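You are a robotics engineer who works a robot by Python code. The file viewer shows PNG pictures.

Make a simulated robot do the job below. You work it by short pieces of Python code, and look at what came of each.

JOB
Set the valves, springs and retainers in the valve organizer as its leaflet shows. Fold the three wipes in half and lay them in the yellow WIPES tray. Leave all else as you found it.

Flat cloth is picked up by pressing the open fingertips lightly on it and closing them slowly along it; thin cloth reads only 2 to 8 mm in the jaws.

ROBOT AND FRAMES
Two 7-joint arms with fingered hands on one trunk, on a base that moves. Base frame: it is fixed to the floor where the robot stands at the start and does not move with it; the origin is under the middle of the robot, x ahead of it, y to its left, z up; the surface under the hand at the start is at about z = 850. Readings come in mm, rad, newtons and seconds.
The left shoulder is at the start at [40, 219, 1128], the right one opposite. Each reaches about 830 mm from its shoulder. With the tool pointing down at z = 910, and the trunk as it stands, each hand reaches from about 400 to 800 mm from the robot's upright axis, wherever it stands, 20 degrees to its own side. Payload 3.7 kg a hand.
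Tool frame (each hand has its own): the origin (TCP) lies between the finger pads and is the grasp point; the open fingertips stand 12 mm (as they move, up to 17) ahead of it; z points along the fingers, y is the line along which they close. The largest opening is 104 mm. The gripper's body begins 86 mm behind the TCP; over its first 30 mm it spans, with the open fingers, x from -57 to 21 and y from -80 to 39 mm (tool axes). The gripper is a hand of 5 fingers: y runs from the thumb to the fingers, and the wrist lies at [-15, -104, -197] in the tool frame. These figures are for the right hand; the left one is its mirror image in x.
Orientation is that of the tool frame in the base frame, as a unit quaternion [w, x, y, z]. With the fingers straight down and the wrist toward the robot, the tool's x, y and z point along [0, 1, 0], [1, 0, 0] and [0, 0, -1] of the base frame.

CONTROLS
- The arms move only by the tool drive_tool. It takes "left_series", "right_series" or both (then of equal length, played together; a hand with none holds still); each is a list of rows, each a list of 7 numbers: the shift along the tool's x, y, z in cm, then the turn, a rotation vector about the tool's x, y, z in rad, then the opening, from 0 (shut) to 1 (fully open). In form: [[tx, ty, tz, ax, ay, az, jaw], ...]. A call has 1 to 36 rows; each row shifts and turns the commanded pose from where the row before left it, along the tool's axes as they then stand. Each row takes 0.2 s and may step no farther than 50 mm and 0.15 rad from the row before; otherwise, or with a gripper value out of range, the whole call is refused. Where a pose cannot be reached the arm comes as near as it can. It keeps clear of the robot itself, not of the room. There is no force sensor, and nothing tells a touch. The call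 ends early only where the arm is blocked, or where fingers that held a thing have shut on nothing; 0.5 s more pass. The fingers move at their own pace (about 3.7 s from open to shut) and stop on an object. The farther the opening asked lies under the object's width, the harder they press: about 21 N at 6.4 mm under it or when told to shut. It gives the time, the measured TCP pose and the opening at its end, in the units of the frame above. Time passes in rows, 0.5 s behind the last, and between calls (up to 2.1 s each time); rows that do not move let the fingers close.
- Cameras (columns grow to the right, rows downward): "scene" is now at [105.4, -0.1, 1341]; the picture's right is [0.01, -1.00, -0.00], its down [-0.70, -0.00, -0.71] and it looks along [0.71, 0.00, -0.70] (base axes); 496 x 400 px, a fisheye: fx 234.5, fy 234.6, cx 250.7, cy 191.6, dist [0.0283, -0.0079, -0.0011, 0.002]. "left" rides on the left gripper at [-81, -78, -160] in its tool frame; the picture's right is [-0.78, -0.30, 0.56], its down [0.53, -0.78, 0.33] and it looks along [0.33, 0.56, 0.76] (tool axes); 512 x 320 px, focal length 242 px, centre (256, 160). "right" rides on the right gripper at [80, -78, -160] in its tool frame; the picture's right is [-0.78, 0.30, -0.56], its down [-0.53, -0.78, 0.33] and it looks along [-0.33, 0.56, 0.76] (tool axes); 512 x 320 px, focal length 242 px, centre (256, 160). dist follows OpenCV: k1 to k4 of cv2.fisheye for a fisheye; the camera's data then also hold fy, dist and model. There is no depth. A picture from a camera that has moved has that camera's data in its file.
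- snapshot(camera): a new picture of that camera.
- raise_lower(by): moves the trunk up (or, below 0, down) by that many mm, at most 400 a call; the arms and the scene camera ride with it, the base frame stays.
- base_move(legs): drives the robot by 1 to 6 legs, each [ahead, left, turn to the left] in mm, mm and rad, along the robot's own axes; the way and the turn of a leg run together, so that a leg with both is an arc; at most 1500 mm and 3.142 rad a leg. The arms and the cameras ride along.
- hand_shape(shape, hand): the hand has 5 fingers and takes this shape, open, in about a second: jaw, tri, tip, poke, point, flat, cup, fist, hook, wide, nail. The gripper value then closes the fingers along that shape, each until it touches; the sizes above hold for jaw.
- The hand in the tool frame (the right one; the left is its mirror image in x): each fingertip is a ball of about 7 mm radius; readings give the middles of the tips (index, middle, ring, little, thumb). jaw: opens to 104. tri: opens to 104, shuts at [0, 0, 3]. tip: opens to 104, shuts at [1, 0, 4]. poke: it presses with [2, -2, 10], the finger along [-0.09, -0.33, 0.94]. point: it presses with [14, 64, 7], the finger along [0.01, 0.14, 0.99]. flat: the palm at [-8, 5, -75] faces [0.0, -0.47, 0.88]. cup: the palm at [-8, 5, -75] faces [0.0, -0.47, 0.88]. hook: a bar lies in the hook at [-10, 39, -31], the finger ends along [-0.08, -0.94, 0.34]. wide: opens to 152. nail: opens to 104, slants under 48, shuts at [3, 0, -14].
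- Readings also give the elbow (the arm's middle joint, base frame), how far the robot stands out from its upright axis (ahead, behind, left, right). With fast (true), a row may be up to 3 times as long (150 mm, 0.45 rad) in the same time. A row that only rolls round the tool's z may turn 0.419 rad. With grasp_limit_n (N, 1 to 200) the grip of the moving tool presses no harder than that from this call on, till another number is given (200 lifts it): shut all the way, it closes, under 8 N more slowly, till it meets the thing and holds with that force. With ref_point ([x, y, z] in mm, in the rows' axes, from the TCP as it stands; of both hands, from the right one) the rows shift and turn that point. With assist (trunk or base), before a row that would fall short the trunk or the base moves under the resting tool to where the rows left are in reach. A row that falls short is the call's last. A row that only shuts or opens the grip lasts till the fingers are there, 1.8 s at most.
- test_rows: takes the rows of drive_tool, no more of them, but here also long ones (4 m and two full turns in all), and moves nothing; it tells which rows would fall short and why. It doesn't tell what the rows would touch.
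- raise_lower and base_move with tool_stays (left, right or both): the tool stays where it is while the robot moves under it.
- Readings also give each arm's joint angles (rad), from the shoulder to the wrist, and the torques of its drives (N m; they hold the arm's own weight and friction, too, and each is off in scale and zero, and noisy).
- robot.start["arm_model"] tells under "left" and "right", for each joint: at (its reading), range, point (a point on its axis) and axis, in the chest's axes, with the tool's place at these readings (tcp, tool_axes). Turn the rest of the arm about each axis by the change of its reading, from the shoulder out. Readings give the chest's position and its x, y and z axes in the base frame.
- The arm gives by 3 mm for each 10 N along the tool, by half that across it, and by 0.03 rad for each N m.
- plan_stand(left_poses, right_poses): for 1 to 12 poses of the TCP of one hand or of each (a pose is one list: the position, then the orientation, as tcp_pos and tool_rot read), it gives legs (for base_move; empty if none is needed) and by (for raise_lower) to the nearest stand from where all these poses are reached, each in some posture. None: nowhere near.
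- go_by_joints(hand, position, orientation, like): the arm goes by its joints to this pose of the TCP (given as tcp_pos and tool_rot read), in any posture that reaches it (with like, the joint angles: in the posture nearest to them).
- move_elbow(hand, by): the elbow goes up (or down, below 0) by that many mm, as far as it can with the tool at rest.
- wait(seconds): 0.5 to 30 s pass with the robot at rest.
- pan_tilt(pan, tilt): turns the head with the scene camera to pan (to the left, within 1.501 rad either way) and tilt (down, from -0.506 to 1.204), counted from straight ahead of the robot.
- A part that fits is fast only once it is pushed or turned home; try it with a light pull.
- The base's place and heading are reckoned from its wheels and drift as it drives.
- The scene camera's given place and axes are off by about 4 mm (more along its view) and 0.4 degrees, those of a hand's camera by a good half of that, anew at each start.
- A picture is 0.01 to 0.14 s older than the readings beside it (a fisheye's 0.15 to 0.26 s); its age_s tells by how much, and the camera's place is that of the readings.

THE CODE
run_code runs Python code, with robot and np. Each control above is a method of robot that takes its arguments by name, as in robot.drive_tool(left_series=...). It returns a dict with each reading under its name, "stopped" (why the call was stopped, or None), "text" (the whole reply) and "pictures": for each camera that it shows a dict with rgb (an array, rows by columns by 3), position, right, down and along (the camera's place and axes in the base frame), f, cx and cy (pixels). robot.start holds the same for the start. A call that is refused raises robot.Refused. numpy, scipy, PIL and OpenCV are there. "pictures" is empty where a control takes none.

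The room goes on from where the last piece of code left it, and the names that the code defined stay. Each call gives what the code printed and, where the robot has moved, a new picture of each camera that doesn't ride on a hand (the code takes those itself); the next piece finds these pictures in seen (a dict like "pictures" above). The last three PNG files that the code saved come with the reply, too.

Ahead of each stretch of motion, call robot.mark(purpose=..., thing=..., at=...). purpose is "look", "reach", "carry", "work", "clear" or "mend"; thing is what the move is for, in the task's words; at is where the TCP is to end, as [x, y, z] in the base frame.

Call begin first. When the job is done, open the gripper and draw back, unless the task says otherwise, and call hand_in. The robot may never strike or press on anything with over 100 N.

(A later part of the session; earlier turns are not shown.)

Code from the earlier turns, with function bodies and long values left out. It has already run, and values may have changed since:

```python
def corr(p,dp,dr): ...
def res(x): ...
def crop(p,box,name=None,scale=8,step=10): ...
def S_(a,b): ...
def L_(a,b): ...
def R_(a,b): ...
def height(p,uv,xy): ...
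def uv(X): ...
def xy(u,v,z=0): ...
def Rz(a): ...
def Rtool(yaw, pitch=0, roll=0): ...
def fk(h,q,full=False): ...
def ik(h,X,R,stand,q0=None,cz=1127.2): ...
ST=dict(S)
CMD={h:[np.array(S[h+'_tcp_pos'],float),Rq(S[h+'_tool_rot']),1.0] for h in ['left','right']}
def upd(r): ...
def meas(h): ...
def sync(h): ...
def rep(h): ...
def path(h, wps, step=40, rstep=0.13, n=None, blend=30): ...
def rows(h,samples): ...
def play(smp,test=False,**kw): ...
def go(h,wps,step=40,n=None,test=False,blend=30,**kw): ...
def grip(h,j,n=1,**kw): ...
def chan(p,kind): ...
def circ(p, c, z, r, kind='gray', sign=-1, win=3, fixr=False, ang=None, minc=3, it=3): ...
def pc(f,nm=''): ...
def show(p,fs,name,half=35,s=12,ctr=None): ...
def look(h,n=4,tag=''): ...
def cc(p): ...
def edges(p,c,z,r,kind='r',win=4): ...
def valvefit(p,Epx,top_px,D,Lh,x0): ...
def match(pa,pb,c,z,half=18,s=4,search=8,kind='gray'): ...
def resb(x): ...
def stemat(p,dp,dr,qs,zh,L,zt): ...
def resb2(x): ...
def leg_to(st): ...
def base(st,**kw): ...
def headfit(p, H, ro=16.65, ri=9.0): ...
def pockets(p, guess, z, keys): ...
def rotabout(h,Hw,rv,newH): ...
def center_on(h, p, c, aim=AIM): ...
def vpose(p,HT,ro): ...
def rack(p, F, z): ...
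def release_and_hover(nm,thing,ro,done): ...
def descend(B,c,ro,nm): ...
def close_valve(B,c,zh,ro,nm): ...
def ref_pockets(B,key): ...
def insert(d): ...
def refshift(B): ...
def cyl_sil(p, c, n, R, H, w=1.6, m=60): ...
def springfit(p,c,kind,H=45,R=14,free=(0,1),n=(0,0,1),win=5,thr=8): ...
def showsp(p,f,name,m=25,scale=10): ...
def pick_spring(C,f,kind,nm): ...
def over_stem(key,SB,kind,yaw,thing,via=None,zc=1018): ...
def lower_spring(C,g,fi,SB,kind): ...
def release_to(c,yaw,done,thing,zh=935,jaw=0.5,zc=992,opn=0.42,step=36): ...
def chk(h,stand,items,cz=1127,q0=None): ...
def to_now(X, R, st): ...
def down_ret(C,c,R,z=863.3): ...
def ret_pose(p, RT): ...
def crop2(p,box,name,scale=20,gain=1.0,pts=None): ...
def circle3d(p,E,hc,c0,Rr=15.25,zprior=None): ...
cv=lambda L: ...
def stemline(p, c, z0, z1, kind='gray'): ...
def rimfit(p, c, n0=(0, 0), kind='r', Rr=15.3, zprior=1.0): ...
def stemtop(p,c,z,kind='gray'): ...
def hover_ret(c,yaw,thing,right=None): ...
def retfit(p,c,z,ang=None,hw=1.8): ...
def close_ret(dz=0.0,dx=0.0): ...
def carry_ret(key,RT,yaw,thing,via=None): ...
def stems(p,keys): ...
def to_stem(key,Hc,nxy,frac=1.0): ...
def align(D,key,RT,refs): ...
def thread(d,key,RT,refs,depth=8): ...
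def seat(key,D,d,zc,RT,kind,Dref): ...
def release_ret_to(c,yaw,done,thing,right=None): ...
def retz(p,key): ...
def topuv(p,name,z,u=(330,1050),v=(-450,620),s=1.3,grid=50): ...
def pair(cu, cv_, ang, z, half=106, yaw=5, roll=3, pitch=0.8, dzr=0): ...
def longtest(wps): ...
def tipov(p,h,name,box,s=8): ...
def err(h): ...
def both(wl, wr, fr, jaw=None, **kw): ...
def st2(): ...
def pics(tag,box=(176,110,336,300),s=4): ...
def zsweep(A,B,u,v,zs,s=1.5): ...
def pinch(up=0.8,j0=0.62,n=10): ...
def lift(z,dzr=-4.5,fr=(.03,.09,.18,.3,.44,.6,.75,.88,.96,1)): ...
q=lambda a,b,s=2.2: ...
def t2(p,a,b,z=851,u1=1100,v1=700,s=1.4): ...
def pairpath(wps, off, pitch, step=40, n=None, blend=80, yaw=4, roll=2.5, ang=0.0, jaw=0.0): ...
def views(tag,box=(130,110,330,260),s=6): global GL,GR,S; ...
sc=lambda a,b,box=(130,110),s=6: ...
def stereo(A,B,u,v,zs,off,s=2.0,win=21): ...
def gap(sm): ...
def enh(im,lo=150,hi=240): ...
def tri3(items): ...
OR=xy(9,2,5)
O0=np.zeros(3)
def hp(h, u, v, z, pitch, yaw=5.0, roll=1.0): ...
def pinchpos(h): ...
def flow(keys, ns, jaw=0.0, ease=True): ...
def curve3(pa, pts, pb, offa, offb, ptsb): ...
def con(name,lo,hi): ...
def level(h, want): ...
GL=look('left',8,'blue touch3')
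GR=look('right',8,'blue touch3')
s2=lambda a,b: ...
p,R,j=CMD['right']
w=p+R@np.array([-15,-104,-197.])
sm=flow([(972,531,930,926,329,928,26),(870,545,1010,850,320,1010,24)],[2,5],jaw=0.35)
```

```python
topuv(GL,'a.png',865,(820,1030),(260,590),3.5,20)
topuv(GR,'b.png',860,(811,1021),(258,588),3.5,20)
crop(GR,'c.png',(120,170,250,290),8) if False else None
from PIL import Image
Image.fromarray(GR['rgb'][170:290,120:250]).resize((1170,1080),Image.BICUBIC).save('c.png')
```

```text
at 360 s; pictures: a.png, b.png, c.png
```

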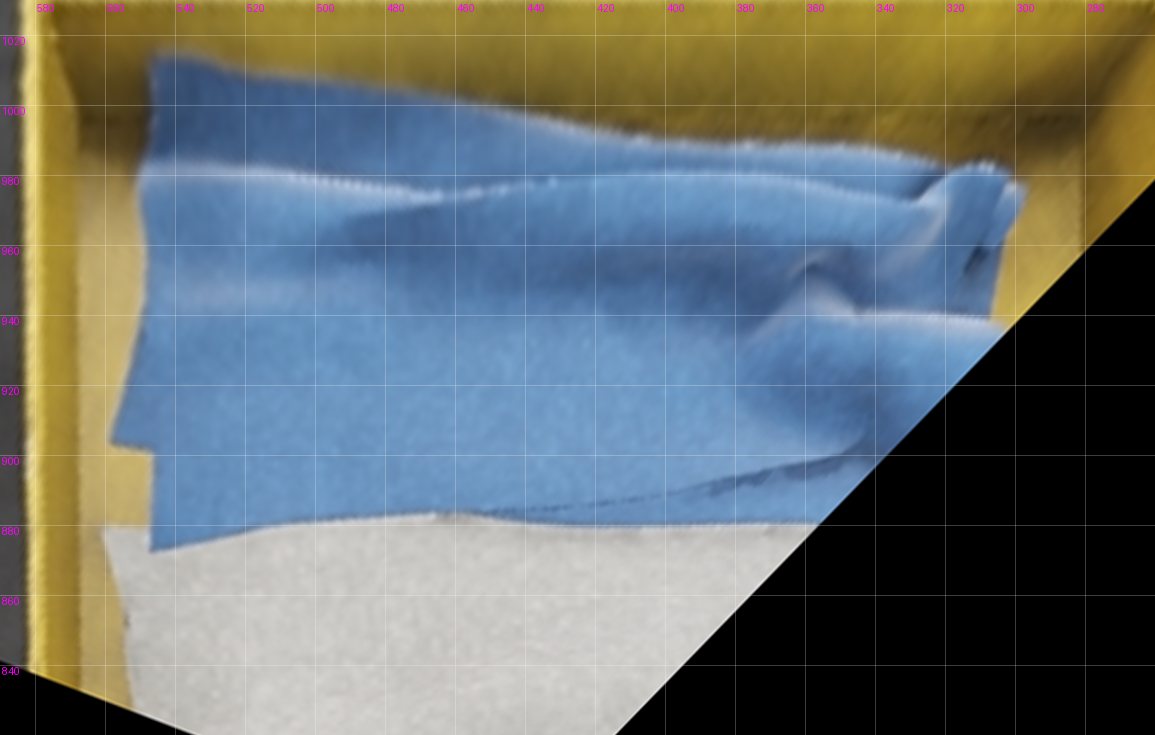

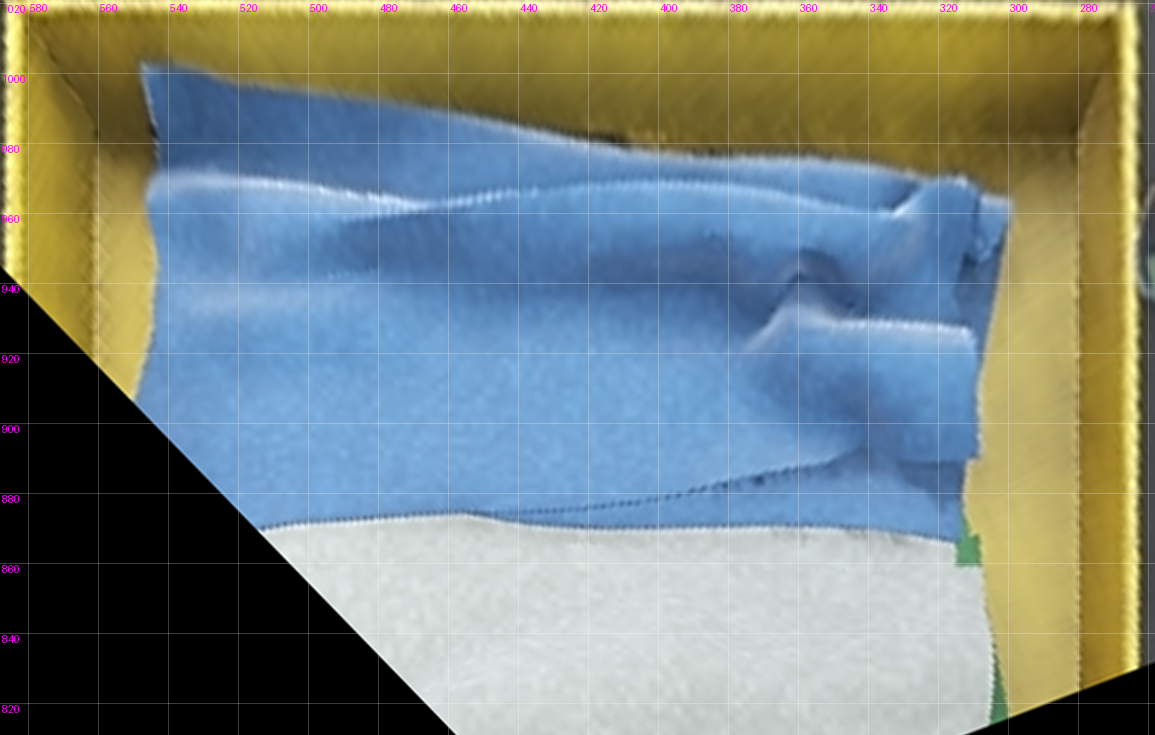

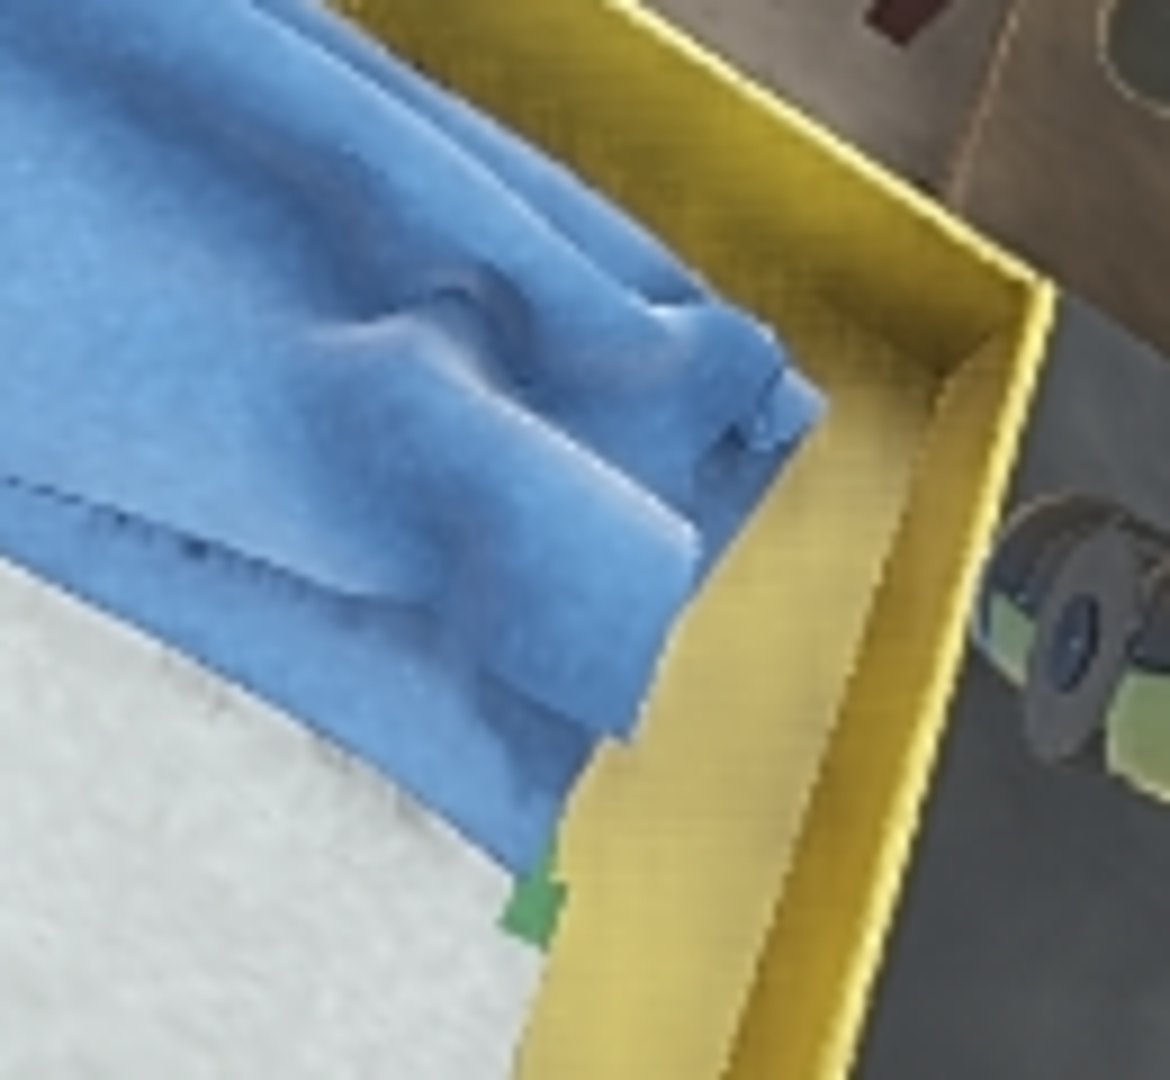

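```python
print('left fold tip',tri3([(GL,*q(669,423),O0),(GR,*q(158,222),OR)]))
print('right fold tip',tri3([(GL,*q(1066,226),O0),(GR,*q(465,471),OR)]))
print('kink',tri3([(GL,*q(988,305),O0),(GR,*q(376,441),OR)]))
print('far right rim corner',tri3([(GL,*q(1048,148),O0),(GR,*q(520,444),OR)]))
print('far left rim corner',tri3([(GL,*q(622,434),O0),(GR,*q(122,175),OR)]))
print('far right floor corner',tri3([(GL,*q(1058,196),O0),(GR,*q(493,465),OR)]))
Image.fromarray(GL['rgb'][80:200,400:512]).resize((1008,1080),Image.BICUBIC).save('a.png')
Image.fromarray(GL['rgb'][170:290,270:400]).resize((1170,1080),Image.BICUBIC).save('b.png')
Image.fromarray(GR['rgb'][60:180,0:130]).resize((1170,1080),Image.BICUBIC).save('c.png')
```

```text
left fold tip (array([998.6, 542.7]), np.float64(877.7), [0.9, 0.9])
right fold tip (array([962.4, 305.6]), np.float64(875.3), [0.3, 0.3])
kink (array([938.4, 365.2]), np.float64(882.2), [0.1, 0.1])
far right rim corner (array([994.7, 281.1]), np.float64(895.9), [1.9, 1.9])
far left rim corner (array([1013. ,  577.2]), np.float64(880.4), [1.1, 1.1])
far right floor corner (array([991.4, 284.6]), np.float64(867.0), [0.7, 0.7])
at 360 s; pictures: a.png, b.png, c.png
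```

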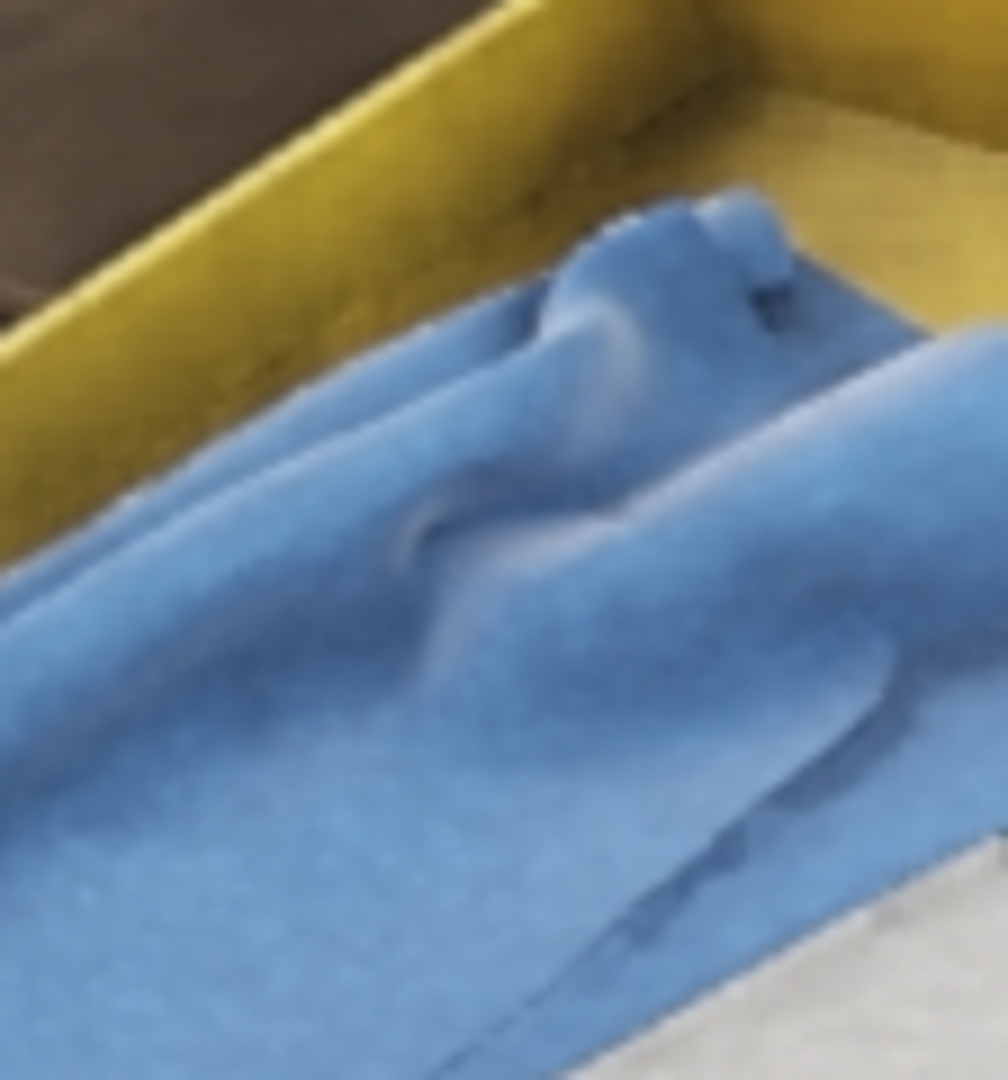

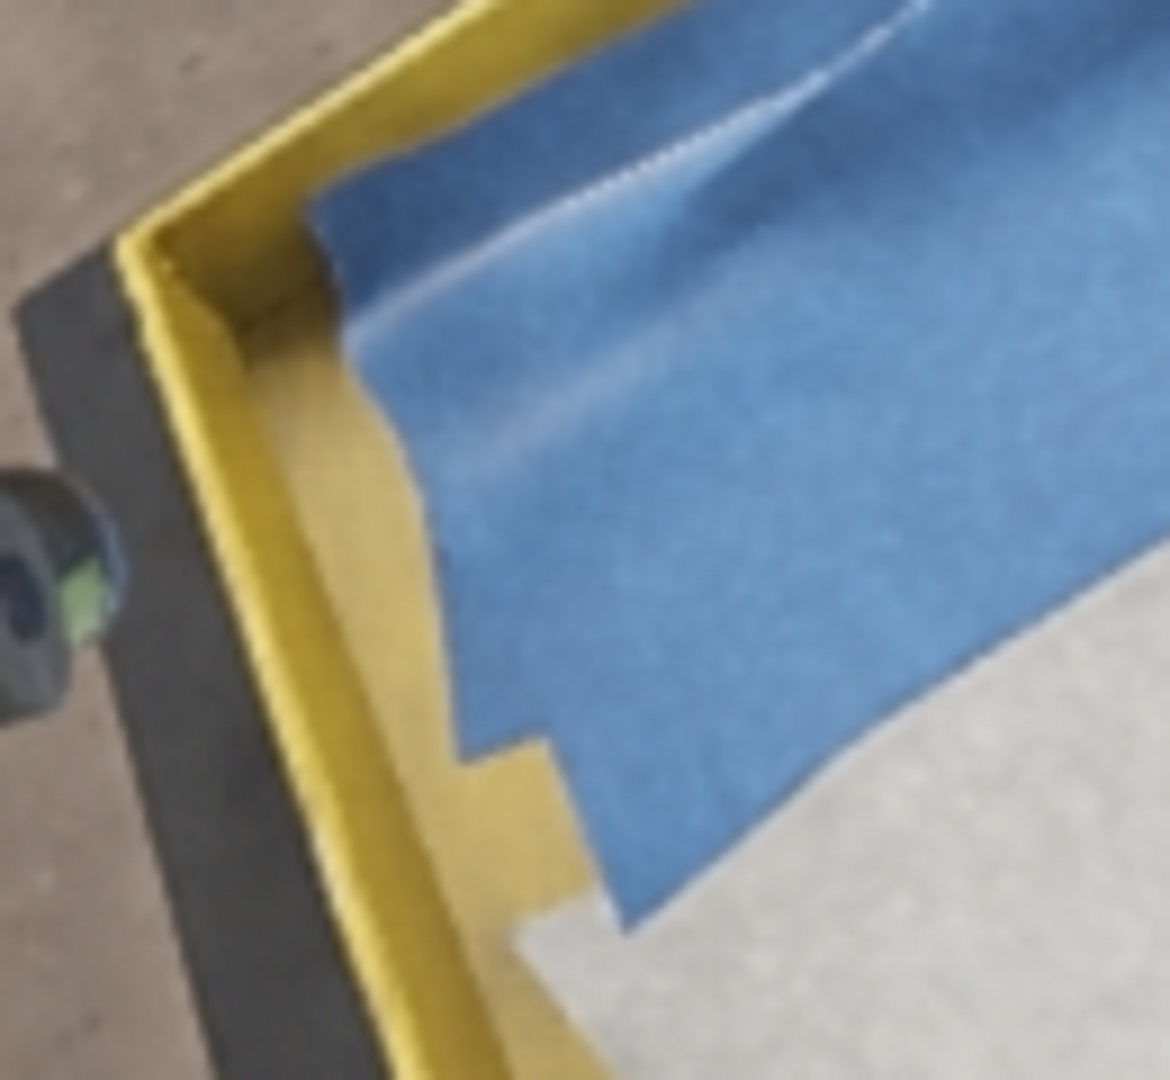

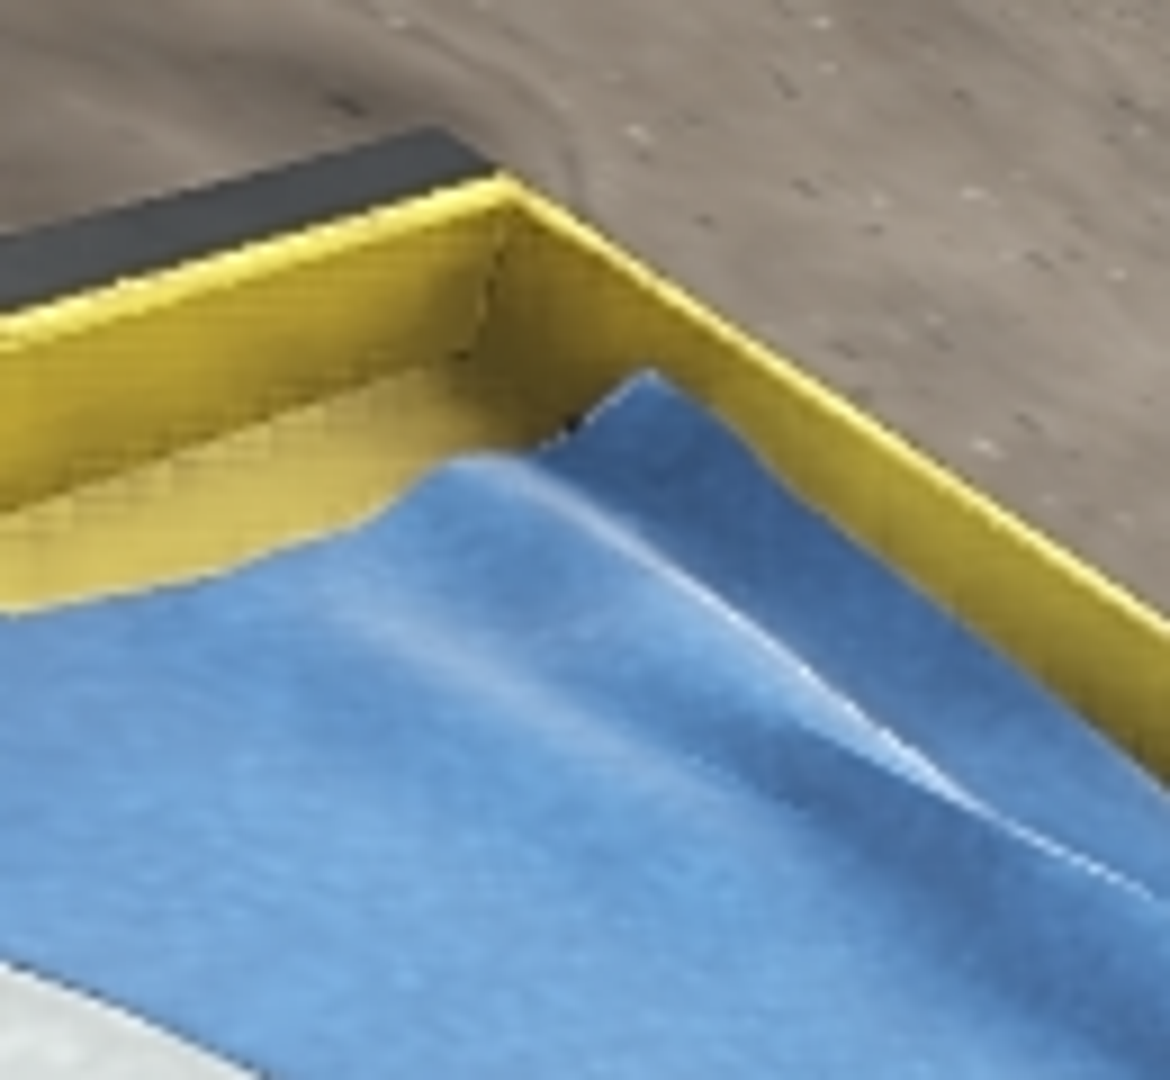

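```python
robot.mark(purpose="clear",thing="hands, away from the WIPES tray and the valve organizer",at=[float(x) for x in xy(590,560,1055)])
sm=flow([(735,553,1050,715,245,1055,18),(590,560,1055,580,140,1060,10)],[6,6],jaw=1.0)
print(gap(sm))
play(sm,test=True)
```

```text
[37, 47, 61, 78, 96, 112, 131, 154, 178, 199, 214, 220]
every row is in reach
left fingertips at the last pose, as now bent (base frame): [[743.0, 355.0, 1057.0], [750.0, 372.0, 1057.0], [717.0, 403.0, 1110.0], [719.0, 414.0, 1116.0], [700.0, 382.0, 1049.0]]
right fingertips at the last pose, as now bent (base frame): [[621.0, -25.0, 1060.0], [619.0, -43.0, 1060.0], [574.0, -51.0, 1112.0], [569.0, -61.0, 1118.0], [570.0, -24.0, 1052.0]]
at 360 s; pictures: scene
```

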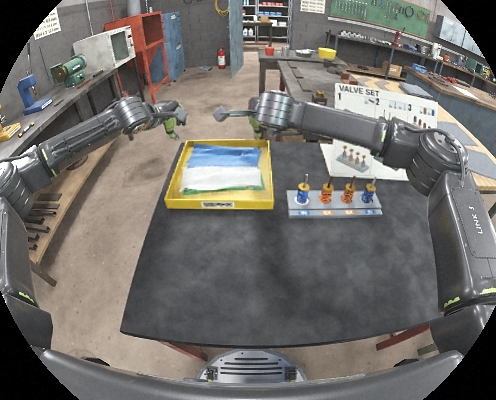

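```python
sm=flow([(735,565,1050,715,215,1060,18),(585,600,1055,575,40,1065,10)],[6,6],jaw=1.0)
play(sm,test=True)
r=play(sm)
views('end',(150,70,450,230),4)
```

```text
every row is in reach
left fingertips at the last pose, as now bent (base frame): [[750.0, 395.0, 1057.0], [756.0, 412.0, 1057.0], [724.0, 443.0, 1110.0], [726.0, 454.0, 1116.0], [706.0, 422.0, 1049.0]]
right fingertips at the last pose, as now bent (base frame): [[589.0, -119.0, 1065.0], [586.0, -137.0, 1065.0], [541.0, -146.0, 1117.0], [537.0, -156.0, 1123.0], [537.0, -118.0, 1057.0]]
left t 363.3 pos [ 729.4  412.6 1056.5] err [-0.3  0.8  0.5] rot err [ 0.001  0.001 -0.001] w 97.2
right t 363.3 pos [ 561.8 -123.4 1064.1] err [-0.5  0.7  0.6] rot err [ 0.     0.003 -0.003] w 102.6
at 364 s; pictures: scene, a.png, b.png, c.png
```

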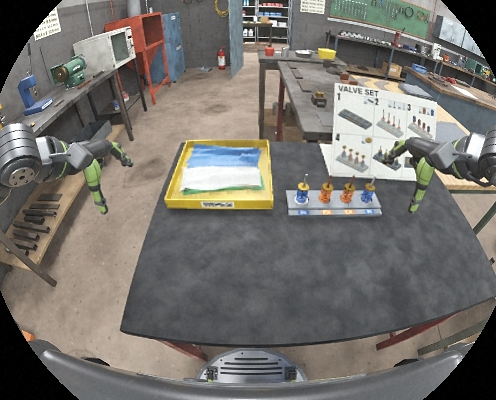

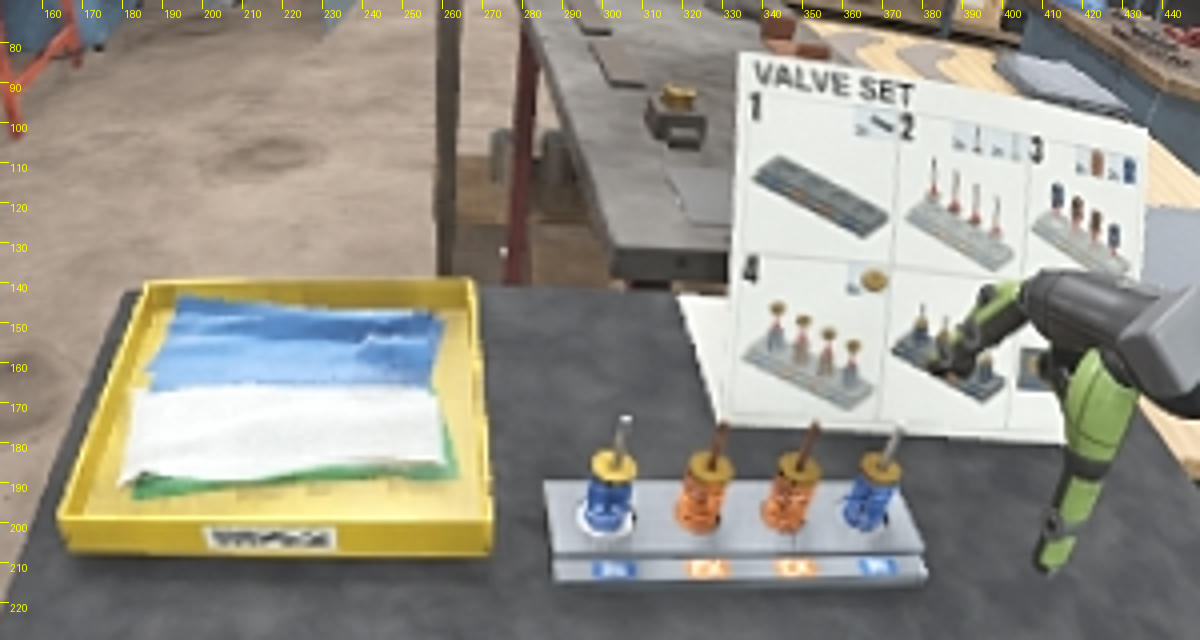

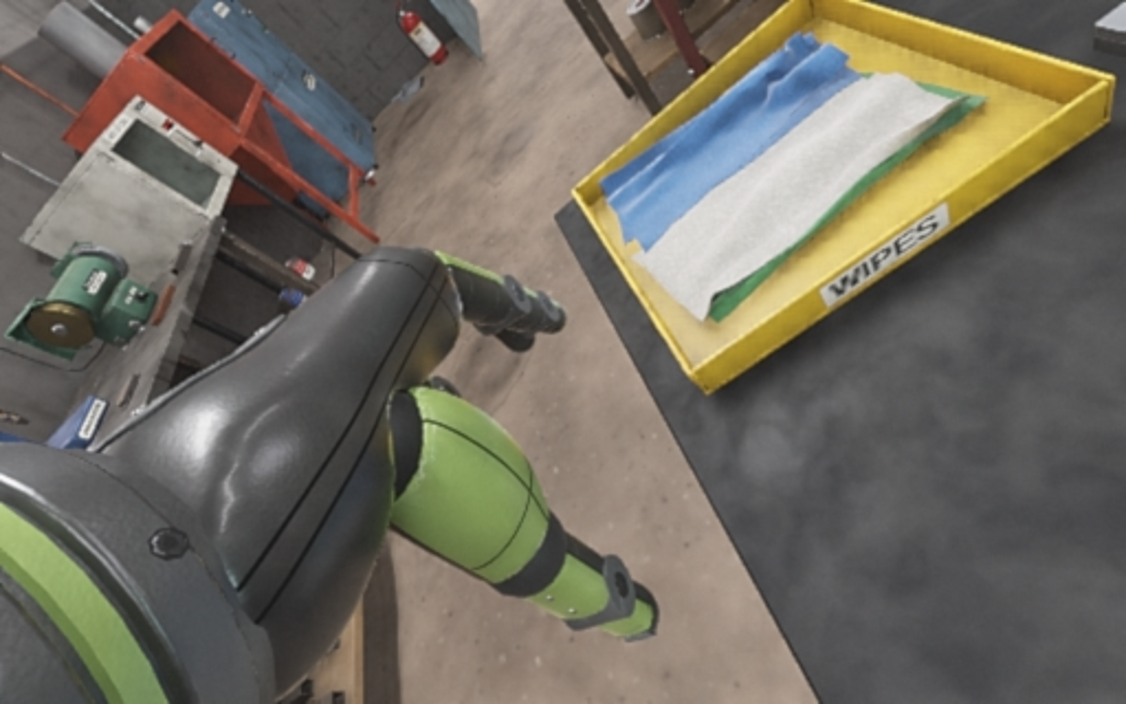

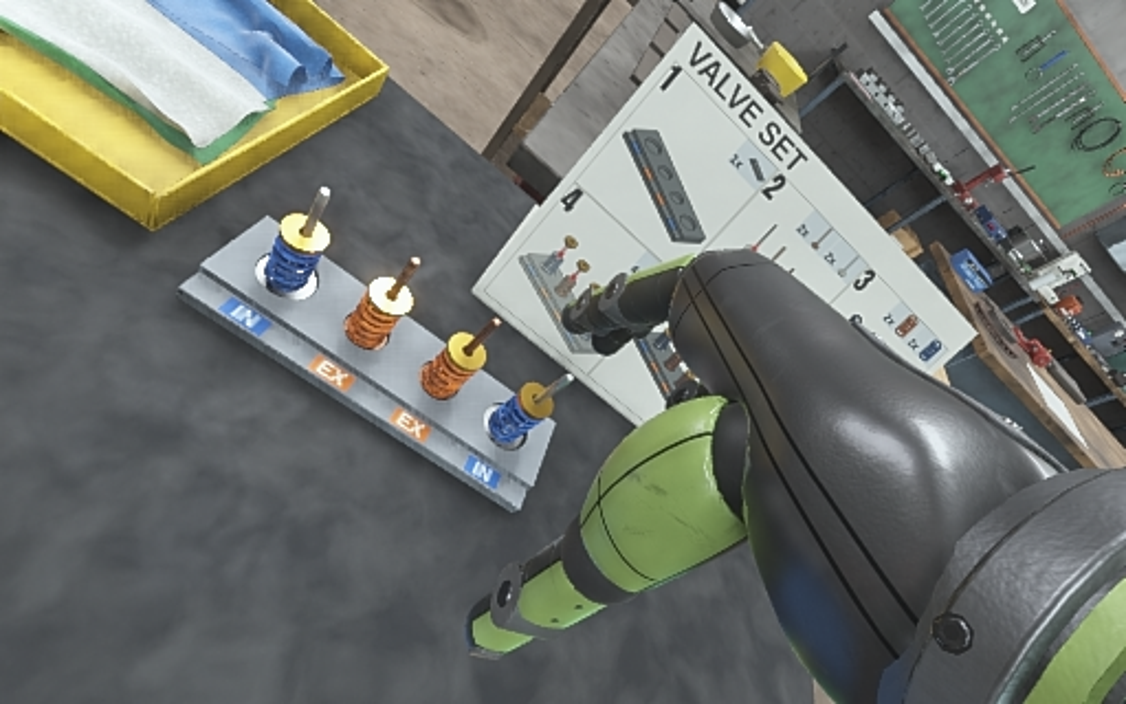

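Request:
hand_in()

```text
Handed in.
```

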